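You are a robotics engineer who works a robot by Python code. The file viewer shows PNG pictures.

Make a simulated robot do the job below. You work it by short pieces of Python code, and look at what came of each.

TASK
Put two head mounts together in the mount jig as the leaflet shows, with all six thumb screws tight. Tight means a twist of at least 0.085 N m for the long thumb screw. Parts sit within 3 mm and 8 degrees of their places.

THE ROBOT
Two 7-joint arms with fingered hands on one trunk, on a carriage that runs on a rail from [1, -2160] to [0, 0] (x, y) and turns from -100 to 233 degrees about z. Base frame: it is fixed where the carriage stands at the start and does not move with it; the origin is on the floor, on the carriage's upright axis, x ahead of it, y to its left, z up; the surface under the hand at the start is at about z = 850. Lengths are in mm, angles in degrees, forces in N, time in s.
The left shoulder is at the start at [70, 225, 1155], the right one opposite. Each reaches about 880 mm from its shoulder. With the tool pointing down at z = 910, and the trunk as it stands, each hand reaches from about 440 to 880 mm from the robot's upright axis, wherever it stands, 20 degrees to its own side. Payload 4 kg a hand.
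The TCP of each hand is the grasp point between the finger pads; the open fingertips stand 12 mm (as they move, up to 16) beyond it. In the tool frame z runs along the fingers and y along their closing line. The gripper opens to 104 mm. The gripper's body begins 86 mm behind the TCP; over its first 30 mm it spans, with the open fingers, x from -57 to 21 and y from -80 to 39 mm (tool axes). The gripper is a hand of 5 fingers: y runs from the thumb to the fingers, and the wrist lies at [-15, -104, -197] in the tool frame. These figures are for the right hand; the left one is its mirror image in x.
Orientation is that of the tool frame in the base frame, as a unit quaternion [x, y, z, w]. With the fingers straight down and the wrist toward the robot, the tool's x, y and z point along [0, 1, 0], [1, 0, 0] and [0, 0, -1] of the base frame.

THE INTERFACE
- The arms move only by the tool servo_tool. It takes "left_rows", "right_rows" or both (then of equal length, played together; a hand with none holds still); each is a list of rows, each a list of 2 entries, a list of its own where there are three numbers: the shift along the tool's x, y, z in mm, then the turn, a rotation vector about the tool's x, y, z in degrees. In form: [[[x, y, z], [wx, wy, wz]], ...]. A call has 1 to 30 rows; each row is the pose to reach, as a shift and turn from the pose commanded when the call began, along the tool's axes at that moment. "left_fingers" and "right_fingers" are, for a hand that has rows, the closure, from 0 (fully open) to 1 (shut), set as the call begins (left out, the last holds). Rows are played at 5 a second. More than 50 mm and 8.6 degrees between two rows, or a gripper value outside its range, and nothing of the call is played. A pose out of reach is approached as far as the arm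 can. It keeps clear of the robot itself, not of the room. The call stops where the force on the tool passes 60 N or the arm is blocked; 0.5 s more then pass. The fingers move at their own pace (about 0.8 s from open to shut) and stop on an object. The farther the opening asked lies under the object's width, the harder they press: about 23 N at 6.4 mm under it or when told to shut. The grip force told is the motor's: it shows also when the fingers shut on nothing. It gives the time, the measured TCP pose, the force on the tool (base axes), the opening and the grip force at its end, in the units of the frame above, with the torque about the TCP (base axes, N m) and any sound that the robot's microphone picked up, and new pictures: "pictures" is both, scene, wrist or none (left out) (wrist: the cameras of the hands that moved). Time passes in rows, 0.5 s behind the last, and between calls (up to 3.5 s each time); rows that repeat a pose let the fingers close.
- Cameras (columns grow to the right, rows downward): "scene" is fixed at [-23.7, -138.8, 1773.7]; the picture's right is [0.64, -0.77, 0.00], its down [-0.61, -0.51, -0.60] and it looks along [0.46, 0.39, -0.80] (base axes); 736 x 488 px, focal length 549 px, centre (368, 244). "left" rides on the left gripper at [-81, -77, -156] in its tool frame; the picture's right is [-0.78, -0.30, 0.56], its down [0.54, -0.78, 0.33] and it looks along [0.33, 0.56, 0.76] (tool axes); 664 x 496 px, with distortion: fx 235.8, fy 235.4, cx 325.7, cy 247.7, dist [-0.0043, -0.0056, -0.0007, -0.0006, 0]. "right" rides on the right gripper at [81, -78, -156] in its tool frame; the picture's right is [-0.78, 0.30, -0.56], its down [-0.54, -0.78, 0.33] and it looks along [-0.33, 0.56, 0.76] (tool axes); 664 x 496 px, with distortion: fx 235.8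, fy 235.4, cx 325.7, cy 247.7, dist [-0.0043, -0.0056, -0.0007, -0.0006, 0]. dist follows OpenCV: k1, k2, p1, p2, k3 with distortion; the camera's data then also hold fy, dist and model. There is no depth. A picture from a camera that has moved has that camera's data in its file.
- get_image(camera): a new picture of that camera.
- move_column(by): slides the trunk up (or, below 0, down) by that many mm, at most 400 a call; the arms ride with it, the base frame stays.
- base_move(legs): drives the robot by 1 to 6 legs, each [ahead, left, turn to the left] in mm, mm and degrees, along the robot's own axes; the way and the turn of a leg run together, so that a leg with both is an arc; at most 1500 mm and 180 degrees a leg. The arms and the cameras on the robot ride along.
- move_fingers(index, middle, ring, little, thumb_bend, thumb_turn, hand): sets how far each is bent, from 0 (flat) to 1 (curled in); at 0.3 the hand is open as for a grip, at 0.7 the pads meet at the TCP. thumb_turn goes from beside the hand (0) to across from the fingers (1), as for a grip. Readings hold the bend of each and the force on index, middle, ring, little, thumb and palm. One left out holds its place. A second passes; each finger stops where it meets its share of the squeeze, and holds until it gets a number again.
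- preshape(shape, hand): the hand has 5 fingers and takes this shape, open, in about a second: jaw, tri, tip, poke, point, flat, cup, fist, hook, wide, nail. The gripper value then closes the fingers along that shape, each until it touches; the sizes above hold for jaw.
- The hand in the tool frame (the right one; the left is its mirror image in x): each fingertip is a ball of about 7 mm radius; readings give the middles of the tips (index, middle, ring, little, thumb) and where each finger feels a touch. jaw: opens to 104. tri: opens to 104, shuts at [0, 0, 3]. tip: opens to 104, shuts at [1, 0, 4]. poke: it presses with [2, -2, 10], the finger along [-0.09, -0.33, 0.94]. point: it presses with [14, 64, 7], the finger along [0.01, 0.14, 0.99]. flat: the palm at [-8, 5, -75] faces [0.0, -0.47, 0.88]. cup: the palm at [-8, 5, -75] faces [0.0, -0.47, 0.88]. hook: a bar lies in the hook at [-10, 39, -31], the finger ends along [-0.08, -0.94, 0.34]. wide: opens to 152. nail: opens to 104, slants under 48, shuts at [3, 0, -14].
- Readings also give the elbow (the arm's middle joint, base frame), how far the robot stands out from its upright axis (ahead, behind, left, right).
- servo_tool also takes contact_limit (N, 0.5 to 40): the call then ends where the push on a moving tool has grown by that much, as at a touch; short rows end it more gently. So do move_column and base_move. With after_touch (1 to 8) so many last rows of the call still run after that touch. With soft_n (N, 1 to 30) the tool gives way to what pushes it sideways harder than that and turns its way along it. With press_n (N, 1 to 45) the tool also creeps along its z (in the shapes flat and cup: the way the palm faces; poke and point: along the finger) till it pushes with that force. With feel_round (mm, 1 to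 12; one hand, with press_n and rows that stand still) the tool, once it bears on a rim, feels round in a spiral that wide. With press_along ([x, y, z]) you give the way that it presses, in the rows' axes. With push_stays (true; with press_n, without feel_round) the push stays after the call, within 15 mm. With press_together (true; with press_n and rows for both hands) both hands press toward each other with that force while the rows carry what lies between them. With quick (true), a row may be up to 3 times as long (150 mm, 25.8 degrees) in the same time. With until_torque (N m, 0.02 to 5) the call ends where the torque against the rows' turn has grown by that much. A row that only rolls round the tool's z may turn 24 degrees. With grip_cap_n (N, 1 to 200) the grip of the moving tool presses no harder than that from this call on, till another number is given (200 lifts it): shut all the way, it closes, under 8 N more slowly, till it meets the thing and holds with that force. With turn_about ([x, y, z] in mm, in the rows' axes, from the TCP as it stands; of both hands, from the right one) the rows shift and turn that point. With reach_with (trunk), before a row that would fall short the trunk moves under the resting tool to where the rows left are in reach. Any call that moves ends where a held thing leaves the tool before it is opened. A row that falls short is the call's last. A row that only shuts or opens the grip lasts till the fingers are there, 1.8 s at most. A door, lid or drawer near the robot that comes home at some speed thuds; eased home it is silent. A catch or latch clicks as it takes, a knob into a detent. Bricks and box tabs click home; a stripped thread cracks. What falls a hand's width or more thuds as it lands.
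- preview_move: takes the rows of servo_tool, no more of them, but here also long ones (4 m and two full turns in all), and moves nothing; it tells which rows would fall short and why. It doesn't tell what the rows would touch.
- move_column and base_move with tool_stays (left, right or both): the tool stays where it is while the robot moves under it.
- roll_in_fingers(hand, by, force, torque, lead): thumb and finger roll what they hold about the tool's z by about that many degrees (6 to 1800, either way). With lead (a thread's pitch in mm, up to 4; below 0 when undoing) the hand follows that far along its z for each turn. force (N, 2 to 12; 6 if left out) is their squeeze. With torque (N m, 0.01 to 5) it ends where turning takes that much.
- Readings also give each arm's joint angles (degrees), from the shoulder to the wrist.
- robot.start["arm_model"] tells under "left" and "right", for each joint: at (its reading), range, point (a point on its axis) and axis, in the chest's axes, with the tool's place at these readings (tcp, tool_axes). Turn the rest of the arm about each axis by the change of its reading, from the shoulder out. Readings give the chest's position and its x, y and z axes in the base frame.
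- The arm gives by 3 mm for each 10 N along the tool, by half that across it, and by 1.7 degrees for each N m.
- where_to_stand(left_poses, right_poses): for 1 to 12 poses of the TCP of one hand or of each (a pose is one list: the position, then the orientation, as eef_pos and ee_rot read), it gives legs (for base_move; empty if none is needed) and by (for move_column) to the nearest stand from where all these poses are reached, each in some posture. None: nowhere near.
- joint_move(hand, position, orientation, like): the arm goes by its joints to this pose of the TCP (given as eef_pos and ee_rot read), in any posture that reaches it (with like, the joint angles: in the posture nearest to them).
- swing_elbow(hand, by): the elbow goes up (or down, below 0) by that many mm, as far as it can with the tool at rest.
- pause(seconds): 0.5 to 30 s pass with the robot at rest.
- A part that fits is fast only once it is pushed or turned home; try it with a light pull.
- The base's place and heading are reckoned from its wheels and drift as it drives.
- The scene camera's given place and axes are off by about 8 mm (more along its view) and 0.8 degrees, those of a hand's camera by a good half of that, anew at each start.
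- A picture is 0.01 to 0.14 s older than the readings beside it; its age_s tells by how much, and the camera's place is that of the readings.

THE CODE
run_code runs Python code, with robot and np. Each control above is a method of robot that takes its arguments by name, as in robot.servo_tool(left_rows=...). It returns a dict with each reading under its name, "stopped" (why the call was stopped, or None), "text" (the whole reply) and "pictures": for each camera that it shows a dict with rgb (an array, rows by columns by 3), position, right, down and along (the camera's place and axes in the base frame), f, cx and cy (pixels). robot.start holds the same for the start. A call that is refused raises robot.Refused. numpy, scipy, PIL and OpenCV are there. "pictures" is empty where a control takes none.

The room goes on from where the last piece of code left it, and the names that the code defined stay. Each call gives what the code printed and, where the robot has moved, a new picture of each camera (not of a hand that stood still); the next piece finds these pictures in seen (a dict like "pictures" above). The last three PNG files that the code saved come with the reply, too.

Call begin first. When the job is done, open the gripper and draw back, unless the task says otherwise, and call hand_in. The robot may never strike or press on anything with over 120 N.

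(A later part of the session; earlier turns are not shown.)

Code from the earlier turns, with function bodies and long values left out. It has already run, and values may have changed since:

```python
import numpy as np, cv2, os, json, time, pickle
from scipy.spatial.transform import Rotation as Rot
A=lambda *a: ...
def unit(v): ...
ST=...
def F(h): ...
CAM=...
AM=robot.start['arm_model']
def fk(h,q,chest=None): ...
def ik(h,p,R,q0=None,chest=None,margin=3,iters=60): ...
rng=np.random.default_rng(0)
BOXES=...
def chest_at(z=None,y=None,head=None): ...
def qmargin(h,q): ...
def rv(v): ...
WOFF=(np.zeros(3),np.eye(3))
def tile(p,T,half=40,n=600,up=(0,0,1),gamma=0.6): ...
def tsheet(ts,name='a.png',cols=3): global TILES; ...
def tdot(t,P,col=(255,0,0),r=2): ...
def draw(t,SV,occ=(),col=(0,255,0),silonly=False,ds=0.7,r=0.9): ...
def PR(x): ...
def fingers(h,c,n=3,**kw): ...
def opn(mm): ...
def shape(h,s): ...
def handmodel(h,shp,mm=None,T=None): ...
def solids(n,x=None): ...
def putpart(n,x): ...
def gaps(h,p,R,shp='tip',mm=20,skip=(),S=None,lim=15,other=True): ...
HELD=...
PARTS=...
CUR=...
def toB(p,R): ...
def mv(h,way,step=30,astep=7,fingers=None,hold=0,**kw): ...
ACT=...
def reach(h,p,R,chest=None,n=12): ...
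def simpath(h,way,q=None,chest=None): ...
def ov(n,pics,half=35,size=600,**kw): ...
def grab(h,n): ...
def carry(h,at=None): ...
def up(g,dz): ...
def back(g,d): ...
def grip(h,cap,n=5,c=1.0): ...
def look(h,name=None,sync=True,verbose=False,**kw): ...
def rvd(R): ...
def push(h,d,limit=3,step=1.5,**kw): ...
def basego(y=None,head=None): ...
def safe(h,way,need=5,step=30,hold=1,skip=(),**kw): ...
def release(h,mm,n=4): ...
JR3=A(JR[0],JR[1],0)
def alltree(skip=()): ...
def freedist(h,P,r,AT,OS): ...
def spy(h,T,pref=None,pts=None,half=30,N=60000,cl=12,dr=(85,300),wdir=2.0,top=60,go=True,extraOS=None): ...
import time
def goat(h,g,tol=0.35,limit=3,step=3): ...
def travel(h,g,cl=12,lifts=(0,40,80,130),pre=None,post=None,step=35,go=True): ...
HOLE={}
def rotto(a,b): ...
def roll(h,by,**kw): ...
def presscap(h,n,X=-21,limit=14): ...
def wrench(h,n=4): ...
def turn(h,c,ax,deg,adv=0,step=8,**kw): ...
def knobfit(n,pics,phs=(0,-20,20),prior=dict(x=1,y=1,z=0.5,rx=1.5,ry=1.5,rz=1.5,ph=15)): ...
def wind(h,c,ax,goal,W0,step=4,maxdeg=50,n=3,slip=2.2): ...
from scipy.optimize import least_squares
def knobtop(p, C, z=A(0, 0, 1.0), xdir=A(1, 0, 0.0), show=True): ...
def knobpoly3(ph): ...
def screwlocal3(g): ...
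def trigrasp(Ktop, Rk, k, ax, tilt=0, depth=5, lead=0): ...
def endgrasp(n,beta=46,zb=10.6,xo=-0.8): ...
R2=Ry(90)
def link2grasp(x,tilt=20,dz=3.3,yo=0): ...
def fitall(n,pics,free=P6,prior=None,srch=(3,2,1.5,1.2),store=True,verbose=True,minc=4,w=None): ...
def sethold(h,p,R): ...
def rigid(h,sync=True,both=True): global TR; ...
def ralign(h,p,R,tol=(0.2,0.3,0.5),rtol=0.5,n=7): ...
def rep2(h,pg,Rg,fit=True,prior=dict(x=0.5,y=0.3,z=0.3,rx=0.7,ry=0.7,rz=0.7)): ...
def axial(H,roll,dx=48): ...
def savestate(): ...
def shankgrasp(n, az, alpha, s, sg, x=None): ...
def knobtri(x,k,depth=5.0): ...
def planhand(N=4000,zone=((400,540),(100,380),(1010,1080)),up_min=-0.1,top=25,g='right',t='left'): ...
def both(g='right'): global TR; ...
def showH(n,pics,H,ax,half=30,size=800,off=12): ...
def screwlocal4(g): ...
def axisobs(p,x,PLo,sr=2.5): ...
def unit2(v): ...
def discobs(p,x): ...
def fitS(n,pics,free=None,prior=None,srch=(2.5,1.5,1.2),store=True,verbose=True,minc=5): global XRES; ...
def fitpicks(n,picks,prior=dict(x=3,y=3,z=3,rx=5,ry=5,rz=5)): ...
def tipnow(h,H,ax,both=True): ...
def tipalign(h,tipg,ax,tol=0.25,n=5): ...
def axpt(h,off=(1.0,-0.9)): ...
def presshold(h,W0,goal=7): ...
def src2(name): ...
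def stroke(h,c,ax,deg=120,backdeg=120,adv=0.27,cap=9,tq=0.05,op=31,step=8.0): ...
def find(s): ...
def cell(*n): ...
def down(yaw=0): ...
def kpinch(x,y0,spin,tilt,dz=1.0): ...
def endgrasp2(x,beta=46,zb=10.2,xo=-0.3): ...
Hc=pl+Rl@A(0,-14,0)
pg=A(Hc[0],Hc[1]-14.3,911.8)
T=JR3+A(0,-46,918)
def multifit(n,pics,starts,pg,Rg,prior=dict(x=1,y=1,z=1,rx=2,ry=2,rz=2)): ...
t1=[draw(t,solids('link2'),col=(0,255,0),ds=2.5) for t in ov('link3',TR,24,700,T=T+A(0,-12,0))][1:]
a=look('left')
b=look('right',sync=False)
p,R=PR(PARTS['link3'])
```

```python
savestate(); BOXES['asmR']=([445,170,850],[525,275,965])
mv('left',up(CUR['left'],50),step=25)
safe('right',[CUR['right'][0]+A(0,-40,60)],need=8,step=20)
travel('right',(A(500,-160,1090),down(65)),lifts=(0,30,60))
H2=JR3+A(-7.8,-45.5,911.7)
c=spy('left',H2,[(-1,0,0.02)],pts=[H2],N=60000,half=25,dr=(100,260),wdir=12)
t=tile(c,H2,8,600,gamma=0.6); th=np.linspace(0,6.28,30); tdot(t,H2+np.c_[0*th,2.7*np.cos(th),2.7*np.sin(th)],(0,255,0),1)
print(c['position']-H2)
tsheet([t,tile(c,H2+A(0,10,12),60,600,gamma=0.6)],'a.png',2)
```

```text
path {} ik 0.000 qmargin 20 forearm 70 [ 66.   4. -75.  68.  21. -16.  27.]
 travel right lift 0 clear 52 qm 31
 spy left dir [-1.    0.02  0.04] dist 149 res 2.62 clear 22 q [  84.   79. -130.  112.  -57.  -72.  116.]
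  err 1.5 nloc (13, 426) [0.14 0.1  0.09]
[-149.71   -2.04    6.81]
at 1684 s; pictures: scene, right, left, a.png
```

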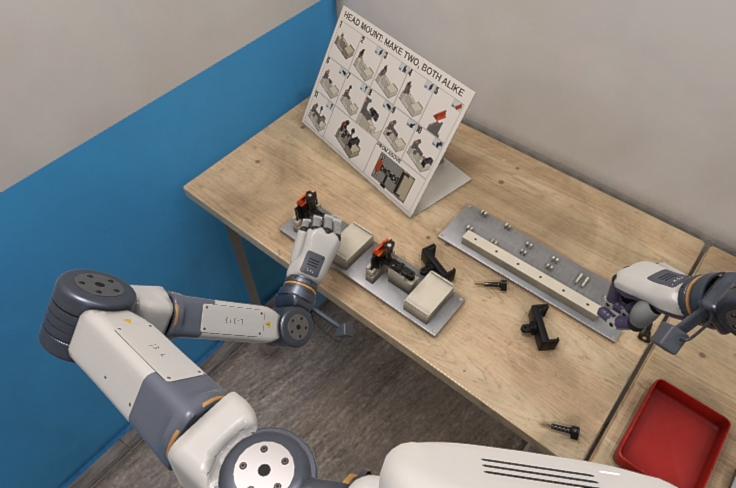

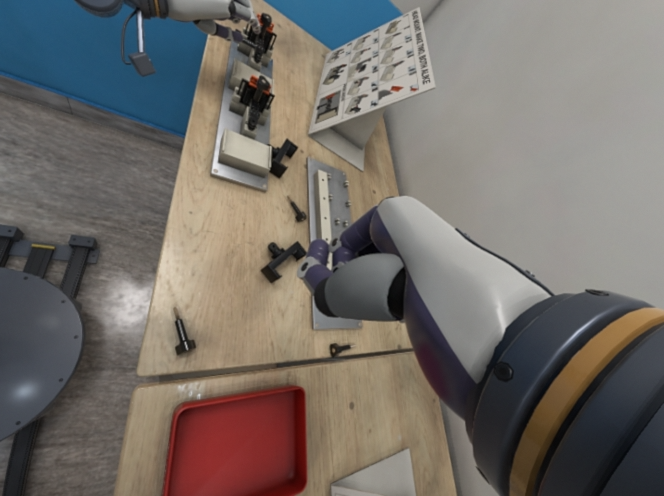

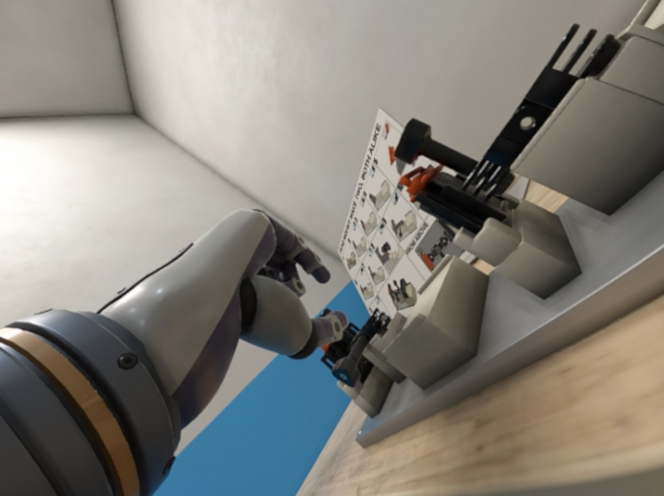

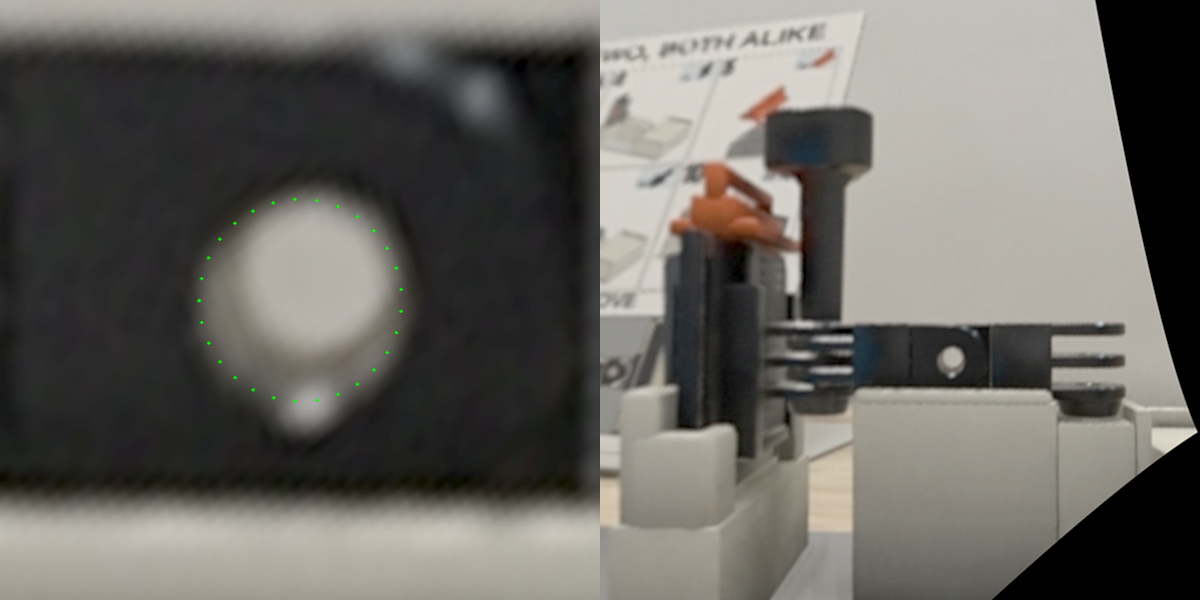

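```python
HOLE['R2']=JR3+A(-7.8,-45.65,911.8); savestate()
def lyinggrasp(n,alpha,s,sg,zmin=858.9,x=None):
    p,R=PR(PARTS[n]) if x is None else x; ax=R[:,2]; y=sg*unit(np.cross(ax,[0,0,-1])); u=unit(np.cross(sg*y,ax)); u=u*np.sign(-u[2])
    z=-ax*np.cos(np.radians(alpha))+u*np.sin(np.radians(alpha)); Rt=np.array([np.cross(y,z),y,z]).T; c=p+ax*s
    c[2]=max(c[2],zmin,850.6+9.4*abs(z[2]))
    return (c-Rt@A(0.3,0,3.5),Rt)
def hhgap(g,t,gg,x):
    Sg=handmodel(g,'tip',9); St=handmodel(t,'tri',30); P1=gg[0]+Sg[:,:3]@gg[1].T; out=[]
    for k in range(3):
        gl=knobtri(x,k); P2=gl[0]+St[:,:3]@gl[1].T
        out.append(round((np.linalg.norm(P1[:,None]-P2[None],axis=2)-Sg[:,3][:,None]-St[:,3][None]).min()))
    return out
for n in ('screw4','screw5','screw6'):
    x=PR(PARTS[n]); print(n,x[0],x[1][:,2])
    for alpha in (100,120,140):
        for sg in (1,-1):
            g=lyinggrasp(n,alpha,11,sg); gp_=gaps('right',*g,mm=18,lim=12,other=False)
            rr=[reach('right',*g,chest_at(1155,y,hd),3) for y,hd in((-200,12),(-200,30),(-200,-15),(-400,30))]
            print('  ',alpha,sg,'dz %.1f'%((g[0]+g[1]@A(0.3,0,3.5))[2]-(x[0]+x[1][:,2]*11)[2]),'y',g[1][:,1].round(1),'z',g[1][:,2].round(1),{k:v[0] for k,v in gp_.items()},hhgap('right','left',g,x),[r and r[0] for r in rr])
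```

```text
screw4 [594.06  77.15 854.95] [ 0.52 -0.85  0.14]
   100 1 dz 3.1 y [0.9 0.5 0. ] z [ 0.2 -0.3 -1. ] {'room': 1.9, 'static': 11.1, 'screw4': 4.8} [13, 12, 10] [6, 17, None, None]
   100 -1 dz 3.1 y [-0.9 -0.5 -0. ] z [ 0.2 -0.3 -1. ] {'room': 1.7, 'screw4': 4.8} [12, 13, 15] [None, None, None, None]
   120 1 dz 2.5 y [0.9 0.5 0. ] z [ 0.3 -0.5 -0.8] {'room': 1.3, 'static': 11.0, 'link3': 11.6, 'screw4': 4.7} [14, 13, 18] [None, 15, None, None]
   120 -1 dz 2.5 y [-0.9 -0.5 -0. ] z [ 0.3 -0.5 -0.8] {'room': 0.9, 'static': -6.4, 'clamp2': -3.3, 'screw4': 4.8} [14, 14, 18] [None, None, None, None]
   140 1 dz 2.5 y [0.9 0.5 0. ] z [ 0.4 -0.7 -0.5] {'room': 1.2, 'static': -10.4, 'link3': 9.4, 'clamp2': 5.4, 'screw4': 4.7} [14, 13, 18] [None, None, None, None]
   140 -1 dz 2.5 y [-0.9 -0.5 -0. ] z [ 0.4 -0.7 -0.5] {'room': -5.7, 'static': -13.1, 'clamp2': -20.5, 'screw4': 4.8} [14, 14, 18] [None, None, None, None]
screw5 [ 421.22 -163.56  854.53] [ 0.36 -0.92  0.15]
   100 1 dz 3.3 y [0.9 0.4 0. ] z [ 0.1 -0.3 -0.9] {'room': 1.9, 'screw5': 4.8} [13, 12, 10] [16, None, 19, 5]
   100 -1 dz 3.3 y [-0.9 -0.4 -0. ] z [ 0.1 -0.3 -0.9] {'room': 1.7, 'screw5': 4.9} [12, 13, 15] [4, 16, None, 4]
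   120 1 dz 2.7 y [0.9 0.4 0. ] z [ 0.2 -0.6 -0.8] {'room': 1.3, 'screw5': 4.7} [14, 13, 18] [7, 7, 4, 4]
   120 -1 dz 2.7 y [-0.9 -0.4 -0. ] z [ 0.2 -0.6 -0.8] {'room': 0.9, 'screw5': 4.8} [13, 14, 18] [13, 4, None, None]
   140 1 dz 2.7 y [0.9 0.4 0. ] z [ 0.3 -0.8 -0.5] {'room': 1.2, 'screw5': 4.8} [14, 13, 18] [4, 7, 4, None]
   140 -1 dz 2.7 y [-0.9 -0.4 -0. ] z [ 0.3 -0.8 -0.5] {'room': -6.7, 'screw5': 4.8} [13, 14, 18] [None, None, None, None]
screw6 [ 716.99 -215.01  854.04] [-0.98 -0.07  0.17]
   100 1 dz 3.6 y [ 0.1 -1.   0. ] z [-0.3 -0.  -0.9] {'room': 1.8, 'static': 9.0, 'screw6': 4.9} [13, 12, 10] [None, 4, None, None]
   100 -1 dz 3.6 y [-0.1  1.  -0. ] z [-0.3 -0.  -0.9] {'room': 1.6, 'static': 7.1, 'screw6': 4.9} [12, 12, 16] [None, None, None, None]
   120 1 dz 3.0 y [ 0.1 -1.   0. ] z [-0.6 -0.  -0.8] {'room': 1.3, 'static': 7.7, 'screw6': 4.8} [14, 13, 16] [None, None, None, None]
   120 -1 dz 3.0 y [-0.1  1.  -0. ] z [-0.6 -0.  -0.8] {'room': 0.9, 'static': 5.0, 'screw6': 4.8} [14, 14, 18] [None, None, None, None]
   140 1 dz 3.0 y [ 0.1 -1.   0. ] z [-0.9 -0.1 -0.5] {'room': -4.1, 'static': 5.0, 'screw6': 4.8} [14, 13, 17] [None, None, None, None]
   140 -1 dz 3.0 y [-0.1  1.  -0. ] z [-0.9 -0.1 -0.5] {'room': -7.6, 'static': -0.7, 'screw6': 4.8} [14, 14, 18] [None, None, None, None]
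at 1684 s; pictures: none, as the robot has not moved
```

```python
p_,R_=CUR['left']
safe('left',[(p_+A(-30,0,60),R_),(p_+A(-50,-20,130),R_)],need=8,step=25)
travel('left',(A(380,270,1080),down(-25)),lifts=(0,30,60))
print(ST['left_joint angles'])
travel('right',(A(520,-200,1090),down(50)),lifts=(0,30))
basego(head=30)
shape('right','tip'); fingers('right',opn(18))
g=lyinggrasp('screw4',110,15,1); print(gaps('right',*g,mm=18,lim=25),hhgap('right','left',g,PR(PARTS['screw4'])),reach('right',*g))
travel('right',up(g,70),lifts=(0,30,60)); a=look('right')
safe('right',[up(g,28)],need=5,step=15); b=look('right'); print(ST['right_joint angles'],a['nloc'],b['nloc'])
x=fitS('screw4',[a,b],free=['x','y','rz','ph'],prior=dict(x=2,y=2,rz=4,ph=3),srch=(4,3,2,1.5))
tsheet(ov('screw4',[a,b],45,700),'a.png',2)
```

```text
path {} ik 0.000 qmargin 10 forearm 169 [  93.  102. -116.  134.  -45.  -53.   95.]
 travel left lift 0 clear 209 qm 8
[50.0, 86.1, -31.9, 110.9, 102.2, -71.3, -12.5]
 travel right lift 0 clear 165 qm 28
base [-1.4, -199.7, 29.8] None
left nloc (110, 0) off [ 0.1  -0.19 -0.51] [-0.02 -0.09  0.04]
right nloc (110, 56) off [ 0.86 -0.62  0.38] [-0.08 -0.07 -0.  ]
WOFF [ 0.57 -0.59 -0.  ] yaw 0.03 [-1.4, -199.7, 29.8]
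{'room': (1.3, [0, -17, 3]), 'static': (9.3, [0, 25, -6]), 'screw4': (4.7, [0, 16, 4])} [10, 9, 13] (32, array([  82.,   10., -103.,   75.,   40.,  -83.,   64.]), array([ 482., -230., 1131.]))
 travel right lift 0 clear 7 qm 29
 path {} ik 0.001 qmargin 32 forearm 127 [  90.    9. -111.   77.   49.  -80.   68.]
[89.3, 9.3, -109.9, 76.5, 48.8, -80.9, 67.3] (59, 502) (28, 395)
screw4 p [593.98  77.43 854.95] d [-0.07  0.29  0.  ] rot [ 0.    0.   -0.61] ph -1.1 sd [0.12 0.16 0.21 1.45] n 136 med 0.19 axis obs [14, 17] disc 0 xres 0.35
at 1698 s; pictures: scene, right, left, a.png
```

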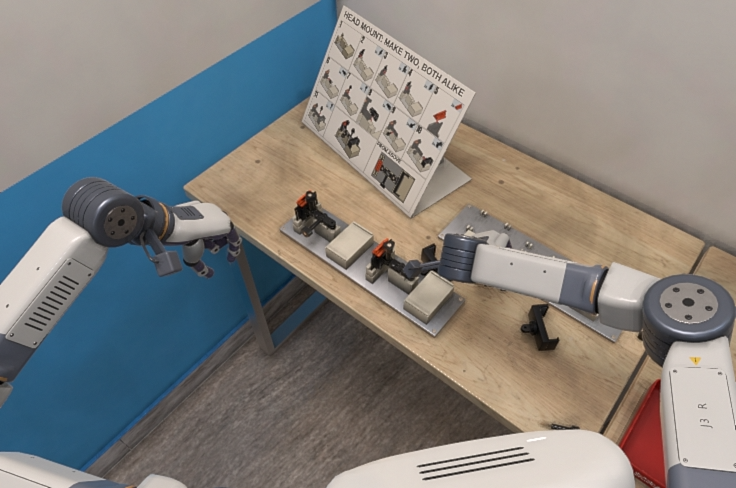

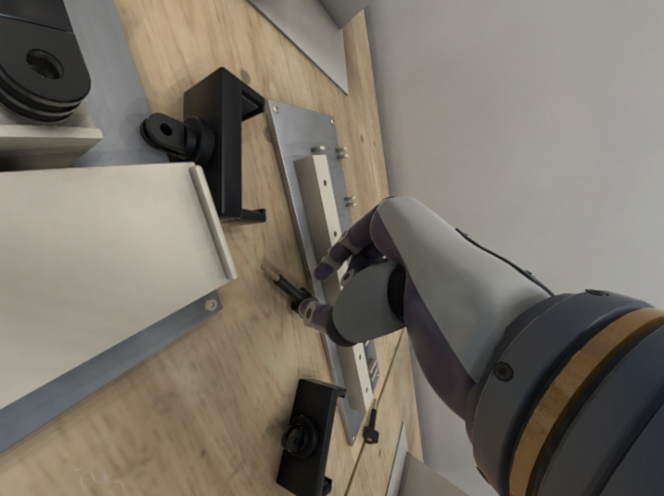

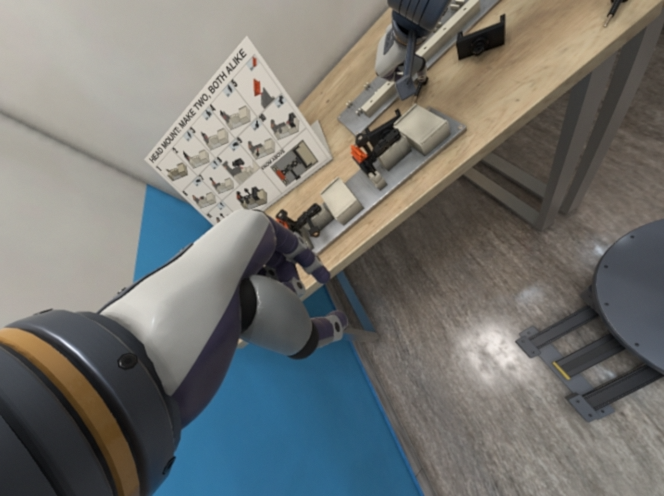

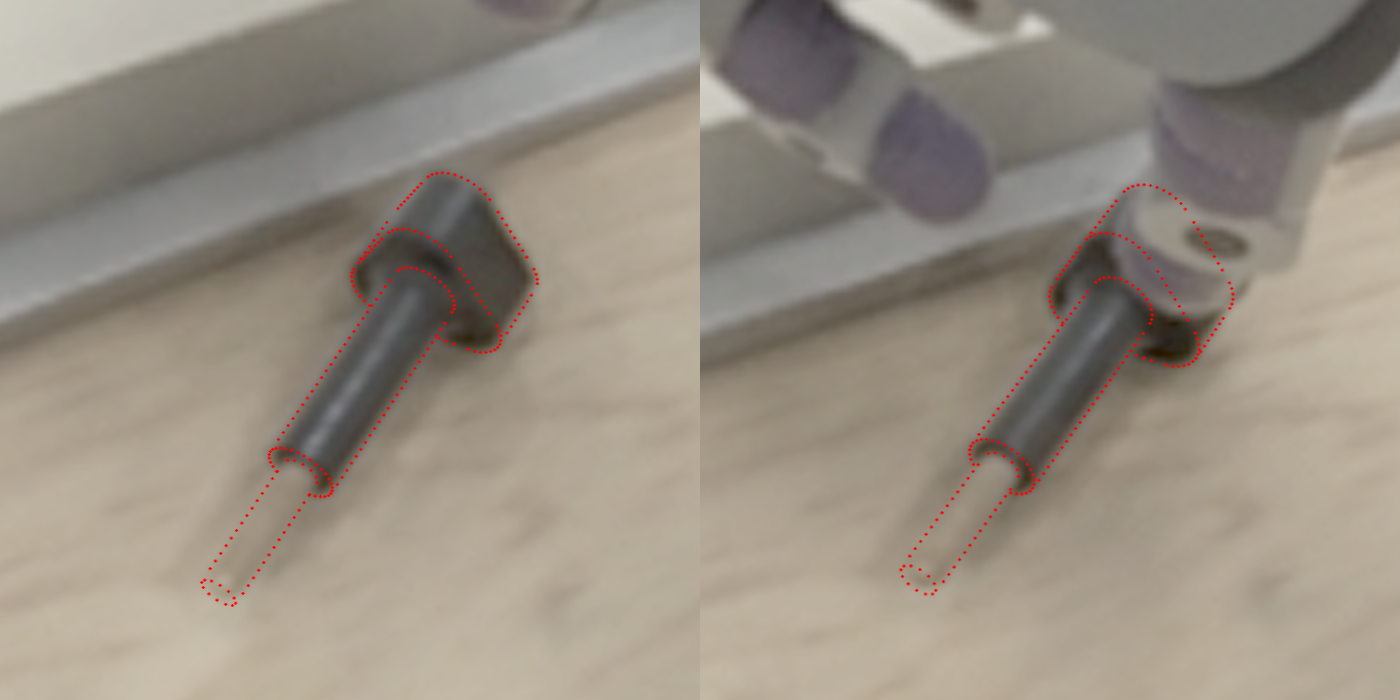

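```python
g=lyinggrasp('screw4',110,16,1)
print(b['position'],g[0]+g[1]@CAM['right'][0],gaps('right',*g,mm=17,lim=60))
S=handmodel('right','tip',17); print(S[S[:,3]>12].round(0))
```

```text
[460.96 146.27 992.07] [460.79 149.24 962.31] {'room': (1.3, [0, -16, 3]), 'static': (9.2, [0, 25, -6]), 'screw2': (52.5, [81, -78, -160]), 'link2': (49.0, [81, -78, -160]), 'link3': (30.6, [81, -78, -160]), 'clamp2': (47.0, [2, 17, -89]), 'screw4': (3.9, [0, 15, 4])}
[[   0.  -33.  -54.   12.]
 [   0.  -33.  -58.   13.]
 [   0.  -32.  -62.   14.]
 [   0.  -32.  -66.   14.]
 [   0.  -31.  -69.   15.]
 [   0.  -31.  -73.   16.]
 [   0.  -31.  -77.   17.]
 [   0.  -30.  -81.   17.]
 [   0.  -30.  -85.   18.]
 [   3.   26.  -86.   15.]
 [   2.   18.  -90.   16.]
 [   2.   10.  -94.   17.]
 [   1.    1.  -97.   19.]
 [   0.   -7. -101.   20.]
 [  -1.  -15. -105.   21.]
 [  -2.  -22. -110.   22.]
 [  -3.  -28. -114.   23.]
 [  -4.  -35. -119.   23.]
 [  -5.  -41. -123.   24.]
 [  -6.  -48. -128.   25.]
 [ -16.   26.  -86.   15.]
 [ -16.   18.  -90.   16.]
 [ -16.   10.  -94.   17.]
 [ -16.    1.  -97.   19.]
 [ -16.   -7. -101.   20.]
 [ -16.  -15. -105.   21.]
 [ -16.  -22. -110.   22.]
 [ -16.  -28. -114.   23.]
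 [ -16.  -35. -119.   23.]
 [ -16.  -41. -123.   24.]
 [ -16.  -48. -128.   25.]
 [ -40.   26.  -86.   15.]
 [ -39.   18.  -90.   16.]
 [ -38.   10.  -94.   17.]
 [ -37.    1.  -97.   19.]
 [ -36.   -7. -101.   20.]
 [ -35.  -15. -105.   21.]
 [ -34.  -22. -110.   22.]
 [ -32.  -28. -114.   23.]
 [ -31.  -35. -119.   23.]
 [ -29.  -41. -123.   24.]
 [ -28.  -48. -128.   25.]
 [ -15. -104. -197.   58.]
 [ -15.  -68. -150.   42.]
 [  81.  -78. -160.   26.]]
at 1698 s; pictures: none, as the robot has not moved
```

```python
fingers('right',opn(17),2)
mv('right',up(g,8),step=8,hold=1); look('right')
goat('right',g,tol=0.4,limit=2.5,step=2)
print(ST['right_finger forces'],F('right'))
grip('right',8,n=8); print(ST['right_touch'])
e=look('right'); grab('right','screw4')
mv('right',CUR['right'][0]+A(0,0,12),step=4,contact_limit=3.,hold=1); print(ST['right_finger forces'],ST['right_touch'])
a=look('right'); carry('right',ACT['right'])
x=fitS('screw4',[a],prior=dict(x=0.7,y=0.7,z=0.7,rx=3,rz=3,ph=4),free=['x','y','z','rx','rz','ph'],store=False)
tsheet([tile(e,g[0],45,700,gamma=0.5)]+ov('screw4',[a],45,700),'a.png',2)
```

```text
at goal err (tool axes) [-0.32  0.07 -0.17] rot [-0.14 -0.09  0.15] F [ 0.9 -0.2  2.1]
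[1.5, 0.0, 0.0, 0.1, 0.5, 0.1] [ 0.9 -0.2  2.1]
grip right open 4.2 force 8.0 [10.0, 0.0, 0.0, 0.0, 7.5, 0.1] tips [1.4, 9.5, 4.6] [-0.4, -8.6, 3.2] F [ 1.2 -0.2  2.8]
[[1.7, 6.5, 7.8], None, None, None, [-0.7, -4.1, 4.3]]
[2.8, 0.0, 0.1, 0.1, 3.6, 0.1] [[1.5, 5.3, 5.7], None, None, None, [1.5, -4.1, 4.1]]
screw4 p [594.35  77.51 865.75] d [0.69 0.3  0.54] rot [ 1.21  0.   -1.12] ph -1.1 sd [0.5  0.39 0.49 1.6  0.88 2.88] n 33 med 0.11 axis obs [10] disc 0 xres 0.11
at 1705 s; pictures: scene, right, a.png
```

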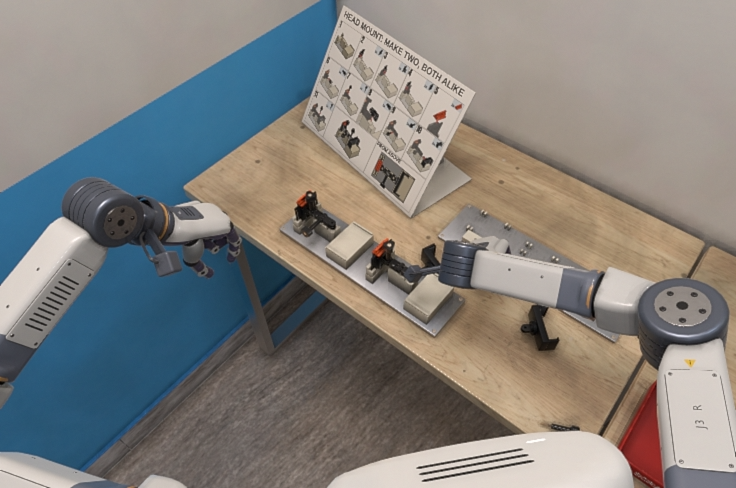

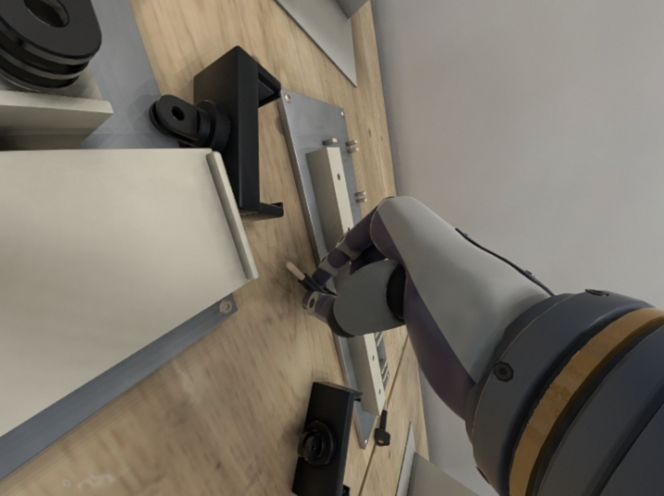

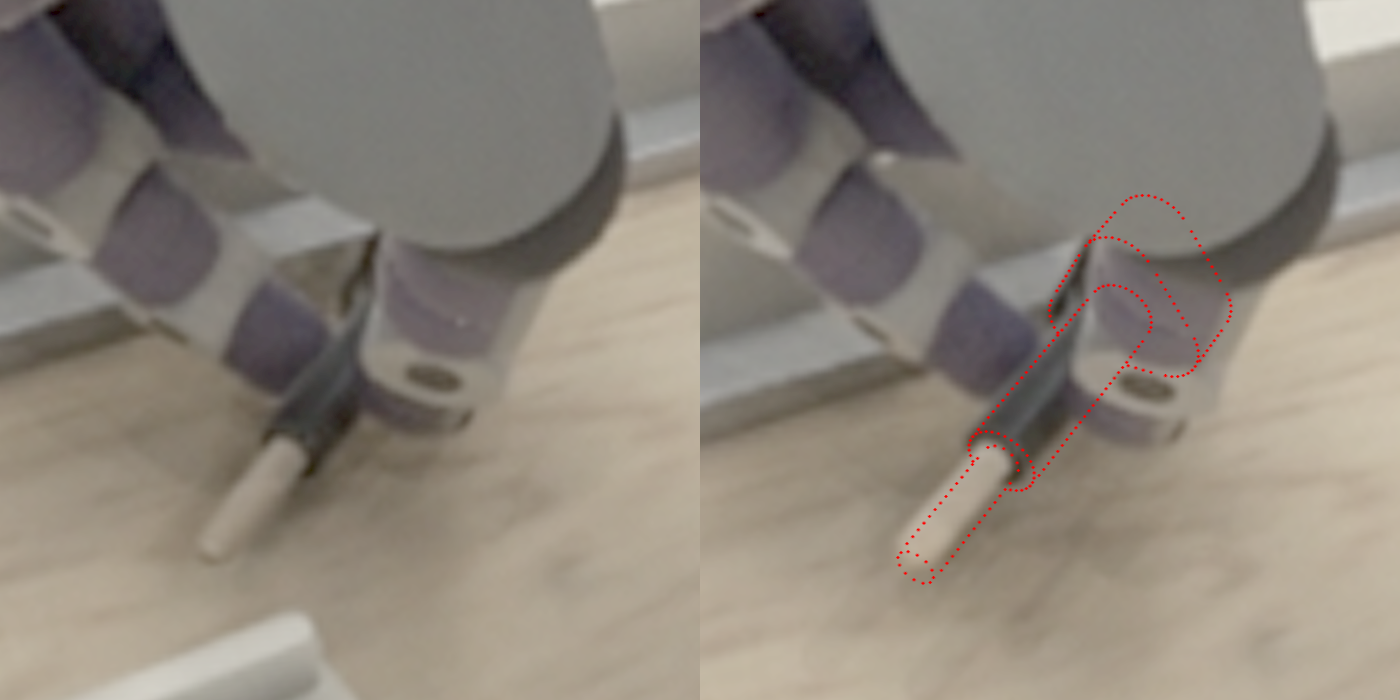

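```python
grip('right',7,n=8); print(ST['right_touch'])
a=look('right'); putpart('screw4',x); sethold('right',*PR(PARTS['screw4']))
x=fitS('screw4',[a],prior=dict(x=0.7,y=0.7,z=0.7,rx=3,rz=3,ph=4),free=['x','y','z','rx','rz','ph'],store=True); sethold('right',*PR(PARTS['screw4']))
t1=ov('screw4',[a],45,700)
safe('right',[CUR['right'][0]+A(0,0,30),CUR['right'][0]+A(-10,-20,110)],need=3,step=12)
print(ST['right_finger forces'],ST['right_touch'])
rigid('right',both=False)
t0=time.time(); HO=planhand(zone=((400,540),(-100,180),(1030,1090))); print(time.time()-t0,len(HO))
for v in HO[:8]: print('%.0f'%v[0],v[1],'axis',v[2][:,2],'Rz',v[3][1][:,2],'Ry',v[3][1][:,1],'Ly',v[4][1][:,1],'d %.0f'%v[6],v[7],v[8])
tsheet(t1+ov('screw4',TR,45,700),'a.png',2)
```

```text
grip right open 4.3 force 3.0 [2.7, 0.0, 0.1, 0.1, 3.0, 0.0] tips [0.9, 10.9, 5.6] [-0.2, -10.7, 3.7] F [-0.5 -0.2 -0.2]
[[2.5, 5.7, 6.3], None, None, None, [0.7, -3.6, 5.1]]
screw4 p [594.16  77.39 865.52] d [-0.19 -0.12 -0.23] rot [0.82 0.   0.39] ph -2.6 sd [0.5  0.4  0.49 1.41 0.76 2.72] n 32 med 0.05 axis obs [9] disc 0 xres 0.10
 path {} ik 0.001 qmargin 27 forearm 125 [  99.   14. -106.   86.   55.  -88.   65.]
[2.8, 0.0, 0.0, 0.0, 3.0, 0.0] [[1.6, 4.6, 5.8], None, None, None, [0.9, -3.4, 5.1]]
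68.63407516479492 25
57 [ 448.09  -22.68 1076.77] axis [ 0.55 -0.31  0.77] Rz [ 0.54 -0.81 -0.23] Ry [ 0.74  0.59 -0.32] Ly [ 0.82  0.06 -0.57] d 8 [ 129.  -11. -125.  102.   86. -103.   47.] [ 110.   -9.  -92.   65.   95. -103.   35.]
60 [ 484.01   41.87 1083.59] axis [ 0.43 -0.43  0.79] Rz [ 0.77 -0.58 -0.26] Ry [0.62 0.78 0.06] Ly [ 0.88  0.38 -0.28] d 8 [ 125.  -11. -126.  103.   62. -103.   60.] [ 114.   -9.  -99.   68.   83. -103.   48.]
64 [ 520.56   80.64 1052.68] axis [-0.18  0.25  0.95] Rz [ 0.54 -0.54  0.64] Ry [ 0.74  0.67 -0.06] Ly [0.97 0.17 0.14] d 8 [  51.   -6.  -80.   69.  -70. -103.  -35.] [ 71.  25. -51. 102.  55. -80.  48.]
68 [ 519.89   90.36 1045.02] axis [-0.16  0.1   0.98] Rz [ 0.67 -0.51  0.55] Ry [ 0.6  0.8 -0. ] Ly [0.94 0.33 0.12] d 8 [  53.   -3.  -84.   76.  -63. -102.  -25.] [ 74.  21. -56. 103.  45. -90.  57.]
69 [ 499.28  168.96 1053.75] axis [ 0.6  -0.38  0.7 ] Rz [ 0.81 -0.43 -0.4 ] Ry [0.48 0.87 0.03] Ly [ 0.76  0.54 -0.36] d 8 [ 104.  -11. -110.   80.   39.  -97.   39.] [ 106.   -7. -107.   49.   79. -103.   34.]
72 [ 412.86    3.23 1038.81] axis [ 0.75 -0.28  0.6 ] Rz [ 0.44 -0.84 -0.32] Ry [ 0.63  0.54 -0.56] Ly [ 0.62 -0.   -0.78] d 8 [ 120.  -11. -119.   92.   92. -102.   38.] [ 109.  -10. -105.   59.  112. -103.   24.]
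73 [ 458.51  114.74 1088.03] axis [ 0.56 -0.38  0.74] Rz [ 0.87 -0.36 -0.33] Ry [0.42 0.9  0.12] Ly [ 0.75  0.6  -0.26] d 8 [ 116.   -8. -114.  101.   45. -102.   52.] [ 119.   -6. -113.   66.   92. -103.   52.]
74 [ 539.12  149.35 1044.63] axis [0.11 0.   0.99] Rz [ 0.83 -0.47  0.28] Ry [ 0.51  0.86 -0.08] Ly [ 0.9   0.42 -0.1 ] d 8 [  69.   -9.  -92.   70.  -30. -103.  -10.] [ 82.  13. -58.  78.  48. -99.  45.]
at 1709 s; pictures: scene, right, a.png
```

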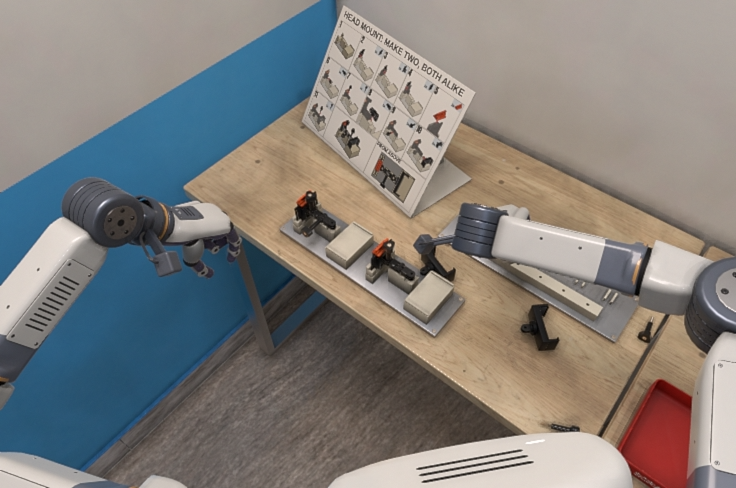

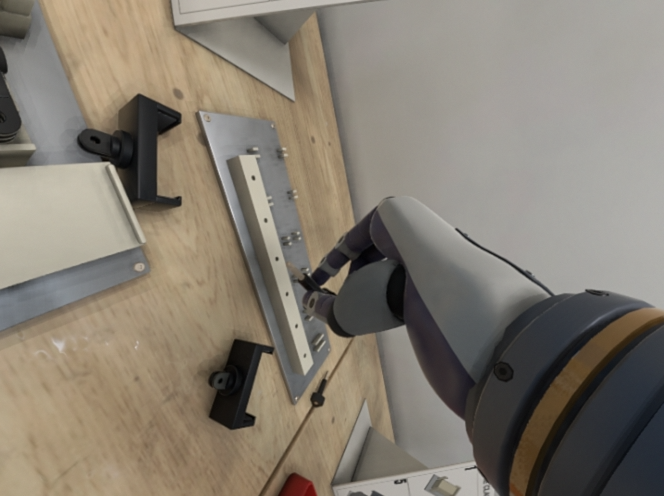

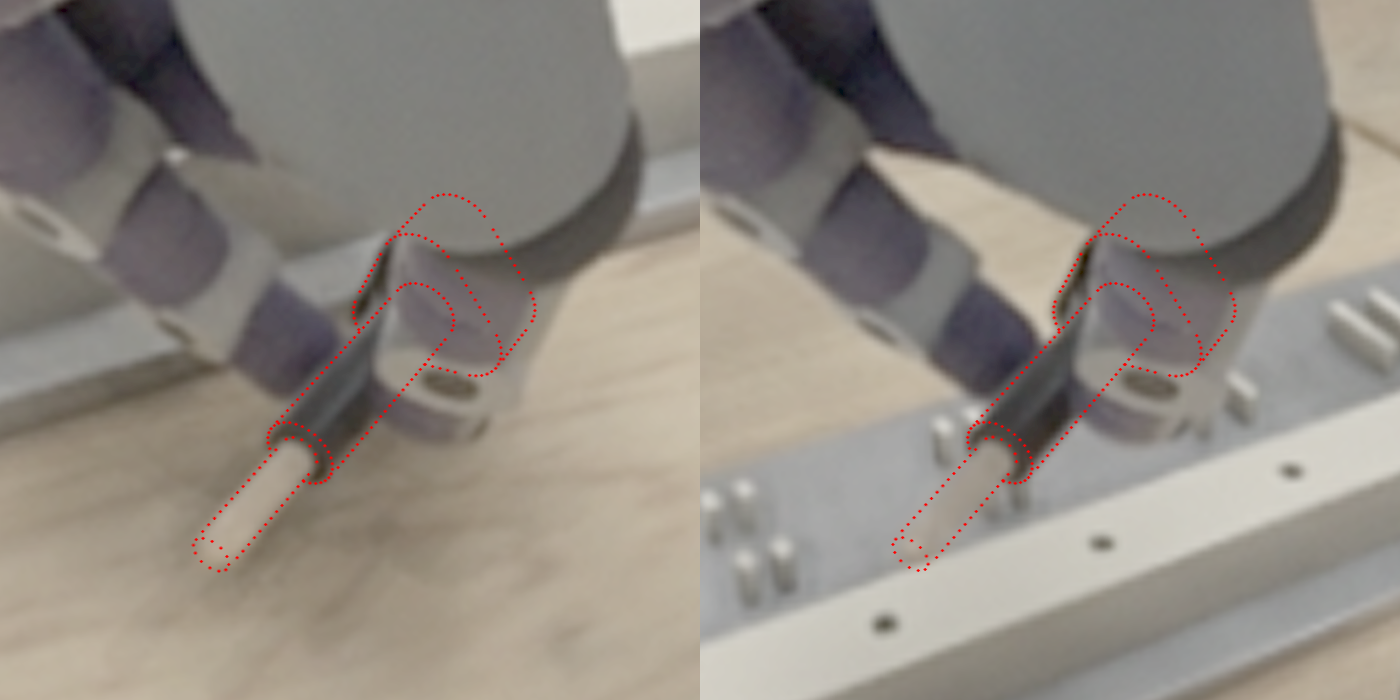

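```python
src2('ik'); src2('reach'); src2('qmargin')
t0=time.time()
for i in range(20): ik('left',*toB(A(480,100,1050),down(-30)),margin=12,iters=30)
print((time.time()-t0)/20)
import os; print(os.cpu_count())
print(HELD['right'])
```

```text
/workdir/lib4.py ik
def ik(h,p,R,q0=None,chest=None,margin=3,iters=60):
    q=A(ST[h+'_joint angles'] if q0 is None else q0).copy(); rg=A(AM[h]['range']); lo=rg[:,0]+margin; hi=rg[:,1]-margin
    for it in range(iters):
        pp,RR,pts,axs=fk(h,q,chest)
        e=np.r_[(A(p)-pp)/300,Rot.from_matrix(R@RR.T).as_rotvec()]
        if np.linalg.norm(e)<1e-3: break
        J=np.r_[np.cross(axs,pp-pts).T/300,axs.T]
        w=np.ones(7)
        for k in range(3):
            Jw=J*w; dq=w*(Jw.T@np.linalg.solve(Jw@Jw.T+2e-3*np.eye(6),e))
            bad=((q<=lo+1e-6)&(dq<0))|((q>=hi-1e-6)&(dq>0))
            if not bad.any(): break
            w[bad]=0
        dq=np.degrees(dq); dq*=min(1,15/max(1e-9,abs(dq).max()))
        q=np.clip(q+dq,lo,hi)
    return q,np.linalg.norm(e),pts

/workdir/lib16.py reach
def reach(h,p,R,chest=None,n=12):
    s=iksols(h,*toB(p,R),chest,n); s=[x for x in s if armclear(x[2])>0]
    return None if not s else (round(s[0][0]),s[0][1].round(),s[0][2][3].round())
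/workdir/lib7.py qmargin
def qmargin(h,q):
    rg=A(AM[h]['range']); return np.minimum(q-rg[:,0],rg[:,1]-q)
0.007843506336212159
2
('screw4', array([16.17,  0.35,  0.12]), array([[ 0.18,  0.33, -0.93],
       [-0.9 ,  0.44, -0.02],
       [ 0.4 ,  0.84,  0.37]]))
at 1709 s; pictures: none, as the robot has not moved
```

```python
code=r'''
def toW(p,R): return WOFF[0]+WOFF[1]@p,WOFF[1]@R
def planhand2(g='right',t='left',zone=((420,580),(-100,220),(1030,1110)),seeds=14,goodm=35,up_min=-0.3):
    n,q_,Q_=HELD[g]; rgG=A(AM[g]['range']); rgT=A(AM[t]['range']); qg0=A(ST[g+'_joint angles']); qt0=A(ST[t+'_joint angles']); zo=A(zone); out=[]
    Sg=handmodel(g,ST[g+'_shape'],T=ST[g+'_fingertips']); St=handmodel(t,'tri',30); AT=alltree(skip=[n]); far=(np.array([[1e5,0,0]]),np.array([20.])); tt=np.linspace(0,1,6)[:,None]
    def poses(v,k):
        pg,Rg,ptsg,_=fk(g,v[:7]); pt,Rt,ptst,_=fk(t,v[7:]); x=(pg+Rg@q_,Rg@Q_); return (pg,Rg),(pt,Rt),x,knobtri(x,k),ptsg,ptst
    def f(v,k):
        G,T_,x,gl,a,b=poses(v,k); m=np.r_[np.minimum(v[:7]-rgG[:,0],rgG[:,1]-v[:7]),np.minimum(v[7:]-rgT[:,0],rgT[:,1]-v[7:])]
        return np.r_[(T_[0]-gl[0])/2,Rot.from_matrix(T_[1]@gl[1].T).as_rotvec()*60,np.maximum(goodm-m,0)/6,(v-np.r_[qg0,qt0])/70,np.maximum(zo[:,0]-x[0],0)/5,np.maximum(x[0]-zo[:,1],0)/5,max(up_min-x[1][2,2],0)*20,
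                     max(250-np.linalg.norm(a[5]-b[5]),0)/15,max(980-a[5][2],0)/10,max(980-b[5][2],0)/10,max(950-a[3][2],0)/20,max(950-b[3][2],0)/20]
    for i in range(seeds):
        for k in range(3):
            v0=np.r_[qg0,qt0]+rng.normal(size=14)*(30 if i else 0); v0=np.clip(v0,np.r_[rgG[:,0],rgT[:,0]]+10,np.r_[rgG[:,1],rgT[:,1]]-10)
            s=least_squares(f,v0,args=(k,),max_nfev=40,x_scale=20); G,T_,x,gl,a,b=poses(s.x,k)
            if np.linalg.norm(T_[0]-gl[0])>3 or any(abs(s.x-o[-1]).max()<8 for o in out): continue
            G,x,gl=toW(*G),toW(*x),toW(*gl); P1=G[0]+Sg[:,:3]@G[1].T; P2=gl[0]+St[:,:3]@gl[1].T
            d=(np.linalg.norm(P1[:,None]-P2[None],axis=2)-Sg[:,3][:,None]-St[:,3][None]).min(); fd=freedist(g,np.r_[P1,P2],np.r_[Sg[:,3],St[:,3]],AT,far).min()
            out.append((s.cost,x[0],x[1],G,gl,k,d,fd,min(qmargin(g,s.x[:7]).min(),qmargin(t,s.x[7:]).min()),s.x))
    out.sort(key=lambda v:v[0])
    for v in out[:8]: print('%.1f'%v[0],v[1].round(),'axis',v[2][:,2].round(1),'Gz',v[3][1][:,2].round(1),'Gy',v[3][1][:,1].round(1),'Ty',v[4][1][:,1].round(1),'k',v[5],'d %.0f fd %.0f m %.0f'%v[6:9],v[9].round())
    return out
'''
src2('toB'); 
open('/workdir/lib35.py','w').write(code); exec(code)
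t0=time.time(); HO=planhand2(seeds=10); print(time.time()-t0)
```

```text
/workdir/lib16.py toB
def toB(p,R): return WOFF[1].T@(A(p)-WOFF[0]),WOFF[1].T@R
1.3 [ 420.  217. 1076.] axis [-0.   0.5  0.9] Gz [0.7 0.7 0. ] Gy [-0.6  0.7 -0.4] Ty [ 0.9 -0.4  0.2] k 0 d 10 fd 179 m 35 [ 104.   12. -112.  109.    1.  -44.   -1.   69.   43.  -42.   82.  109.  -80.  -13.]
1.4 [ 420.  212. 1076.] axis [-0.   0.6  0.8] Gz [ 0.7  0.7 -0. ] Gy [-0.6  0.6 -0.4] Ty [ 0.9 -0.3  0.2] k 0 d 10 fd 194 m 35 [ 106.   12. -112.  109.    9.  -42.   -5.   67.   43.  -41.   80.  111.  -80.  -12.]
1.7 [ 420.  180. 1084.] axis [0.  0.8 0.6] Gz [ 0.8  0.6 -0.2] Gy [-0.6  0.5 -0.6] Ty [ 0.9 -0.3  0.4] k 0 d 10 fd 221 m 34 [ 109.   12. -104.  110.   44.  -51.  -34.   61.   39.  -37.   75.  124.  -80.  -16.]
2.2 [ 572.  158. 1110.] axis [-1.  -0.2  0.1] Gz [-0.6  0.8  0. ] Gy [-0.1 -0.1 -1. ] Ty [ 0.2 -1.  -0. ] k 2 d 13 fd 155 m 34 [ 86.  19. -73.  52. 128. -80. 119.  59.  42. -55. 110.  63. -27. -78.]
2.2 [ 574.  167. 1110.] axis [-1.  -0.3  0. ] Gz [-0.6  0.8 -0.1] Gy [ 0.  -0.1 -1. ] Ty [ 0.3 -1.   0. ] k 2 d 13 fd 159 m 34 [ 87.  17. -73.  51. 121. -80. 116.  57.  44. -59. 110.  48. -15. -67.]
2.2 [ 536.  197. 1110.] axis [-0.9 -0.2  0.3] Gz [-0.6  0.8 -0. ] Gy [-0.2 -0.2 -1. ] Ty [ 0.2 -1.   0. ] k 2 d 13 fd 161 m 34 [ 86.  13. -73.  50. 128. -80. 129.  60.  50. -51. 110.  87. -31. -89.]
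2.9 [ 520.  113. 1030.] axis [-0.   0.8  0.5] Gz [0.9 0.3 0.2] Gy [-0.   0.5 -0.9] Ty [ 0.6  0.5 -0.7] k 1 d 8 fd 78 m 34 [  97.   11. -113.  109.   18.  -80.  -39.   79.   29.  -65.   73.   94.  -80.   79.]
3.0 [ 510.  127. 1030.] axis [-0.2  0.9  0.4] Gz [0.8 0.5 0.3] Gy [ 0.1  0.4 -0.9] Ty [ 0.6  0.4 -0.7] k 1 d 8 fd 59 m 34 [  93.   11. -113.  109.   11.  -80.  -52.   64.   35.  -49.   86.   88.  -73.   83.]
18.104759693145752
at 1709 s; pictures: none, as the robot has not moved
```

```python
HO=planhand2(zone=((475,560),(60,200),(1040,1080)),seeds=5)
v=HO[0]; gg,gl,kk=v[3],v[4],v[5]
w=travel('right',gg,lifts=(0,30,60),go=False); print(simpath('right',w))
mv('right',w,step=20,astep=5,hold=1)
print(ST['right_finger forces'],ST['right_touch'],ST['right_joint angles'])
shape('left','tri'); fingers('left',opn(32))
rigid('right',both=False)
travel('left',back(gl,45),lifts=(0,30,60))
print(ST['left_joint angles'])
both()
tsheet(ov('screw4',TR,45,800),'a.png',2)
```

```text
1.6 [ 475.  194. 1080.] axis [-0.1  0.5  0.9] Gz [0.8 0.6 0.2] Gy [-0.5  0.7 -0.4] Ty [ 0.8 -0.5  0.3] k 0 d 10 fd 156 m 34 [ 101.   16. -113.  109.   -5.  -49.   -5.   72.   34.  -43.   73.  107.  -80.  -22.]
2.1 [ 514.  200. 1077.] axis [-0.9 -0.2  0.5] Gz [-0.5  0.8  0.2] Gy [-0.4 -0.1 -0.9] Ty [ 0.2 -1.  -0.1] k 2 d 13 fd 99 m 34 [ 73.  12. -60.  52. 125. -80. 130.  58.  45. -43. 110.  81. -53. -84.]
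2.2 [ 561.  169. 1057.] axis [-1.  -0.2  0.2] Gz [-0.6  0.8 -0. ] Gy [-0.1 -0.1 -1. ] Ty [ 0.2 -1.  -0. ] k 2 d 13 fd 104 m 34 [ 81.  17. -72.  50. 125. -80. 117.  55.  45. -58. 110.  61. -21. -76.]
2.5 [ 561.  187. 1040.] axis [-1.  -0.3 -0. ] Gz [-0.6  0.8  0.1] Gy [-0.   0.2 -1. ] Ty [ 0.3 -0.9 -0.3] k 2 d 13 fd 72 m 34 [ 66.  12. -46.  51. 105. -78. 102.  42.  41. -48. 110.  50. -23. -95.]
2.7 [ 475.   78. 1080.] axis [0.2 0.9 0.3] Gz [ 0.7  0.4 -0.5] Gy [-0.7  0.4 -0.7] Ty [ 0.9 -0.3  0.3] k 0 d 10 fd 183 m 35 [ 92.  25. -78. 109.  71. -74. -67.  56.  21. -31.  67. 119. -80.  -4.]
2.9 [ 522.  112. 1040.] axis [-0.   0.8  0.5] Gz [0.9 0.3 0.2] Gy [-0.   0.5 -0.9] Ty [ 0.6  0.5 -0.7] k 1 d 8 fd 89 m 34 [  98.   11. -113.  109.   19.  -80.  -38.   82.   29.  -67.   73.   96.  -80.   79.]
3.5 [ 560.  200. 1080.] axis [-0.9  0.2 -0.3] Gz [-0.5  0.7  0.6] Gy [ 0.4  0.7 -0.6] Ty [ 0.2  1.  -0. ] k 1 d 8 fd 29 m 35 [ 47.  12. -41.  67. 127. -37.  59.  35.  32. -53. 105. 129.  48.   9.]
6.4 [ 475.  142. 1080.] axis [-0.8  0.5  0.3] Gz [0.2 1.  0. ] Gy [-0.3  0.1 -0.9] Ty [-0.5 -0.9  0. ] k 2 d 13 fd 189 m 33 [ 106.   32. -111.  111.   72.  -19. -126.   55.   38.  -35.   87.  126.  -81. -137.]
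 travel right lift 0 clear 67 qm 9
(np.float64(0.0), 9, array([ 123.,    0., -138.,  109.,   -9.,  -53.,   33.]), array([ 419., -205., 1360.]))
[2.7, 0.0, 0.0, 0.0, 2.8, 0.0] [[2.8, 4.3, 6.2], None, None, None, [1.3, -4.2, 4.6]] [107.4, 13.6, -119.0, 109.7, -5.3, -49.4, 3.8]
 travel left lift 0 clear 44 qm 28
[75.5, 31.6, -37.8, 67.6, 104.3, -86.4, -21.8]
nloc (57, 335) (51, 19) [0.12 0.15 0.14] [0.31 0.31 0.27]
at 1720 s; pictures: scene, right, left, a.png
```

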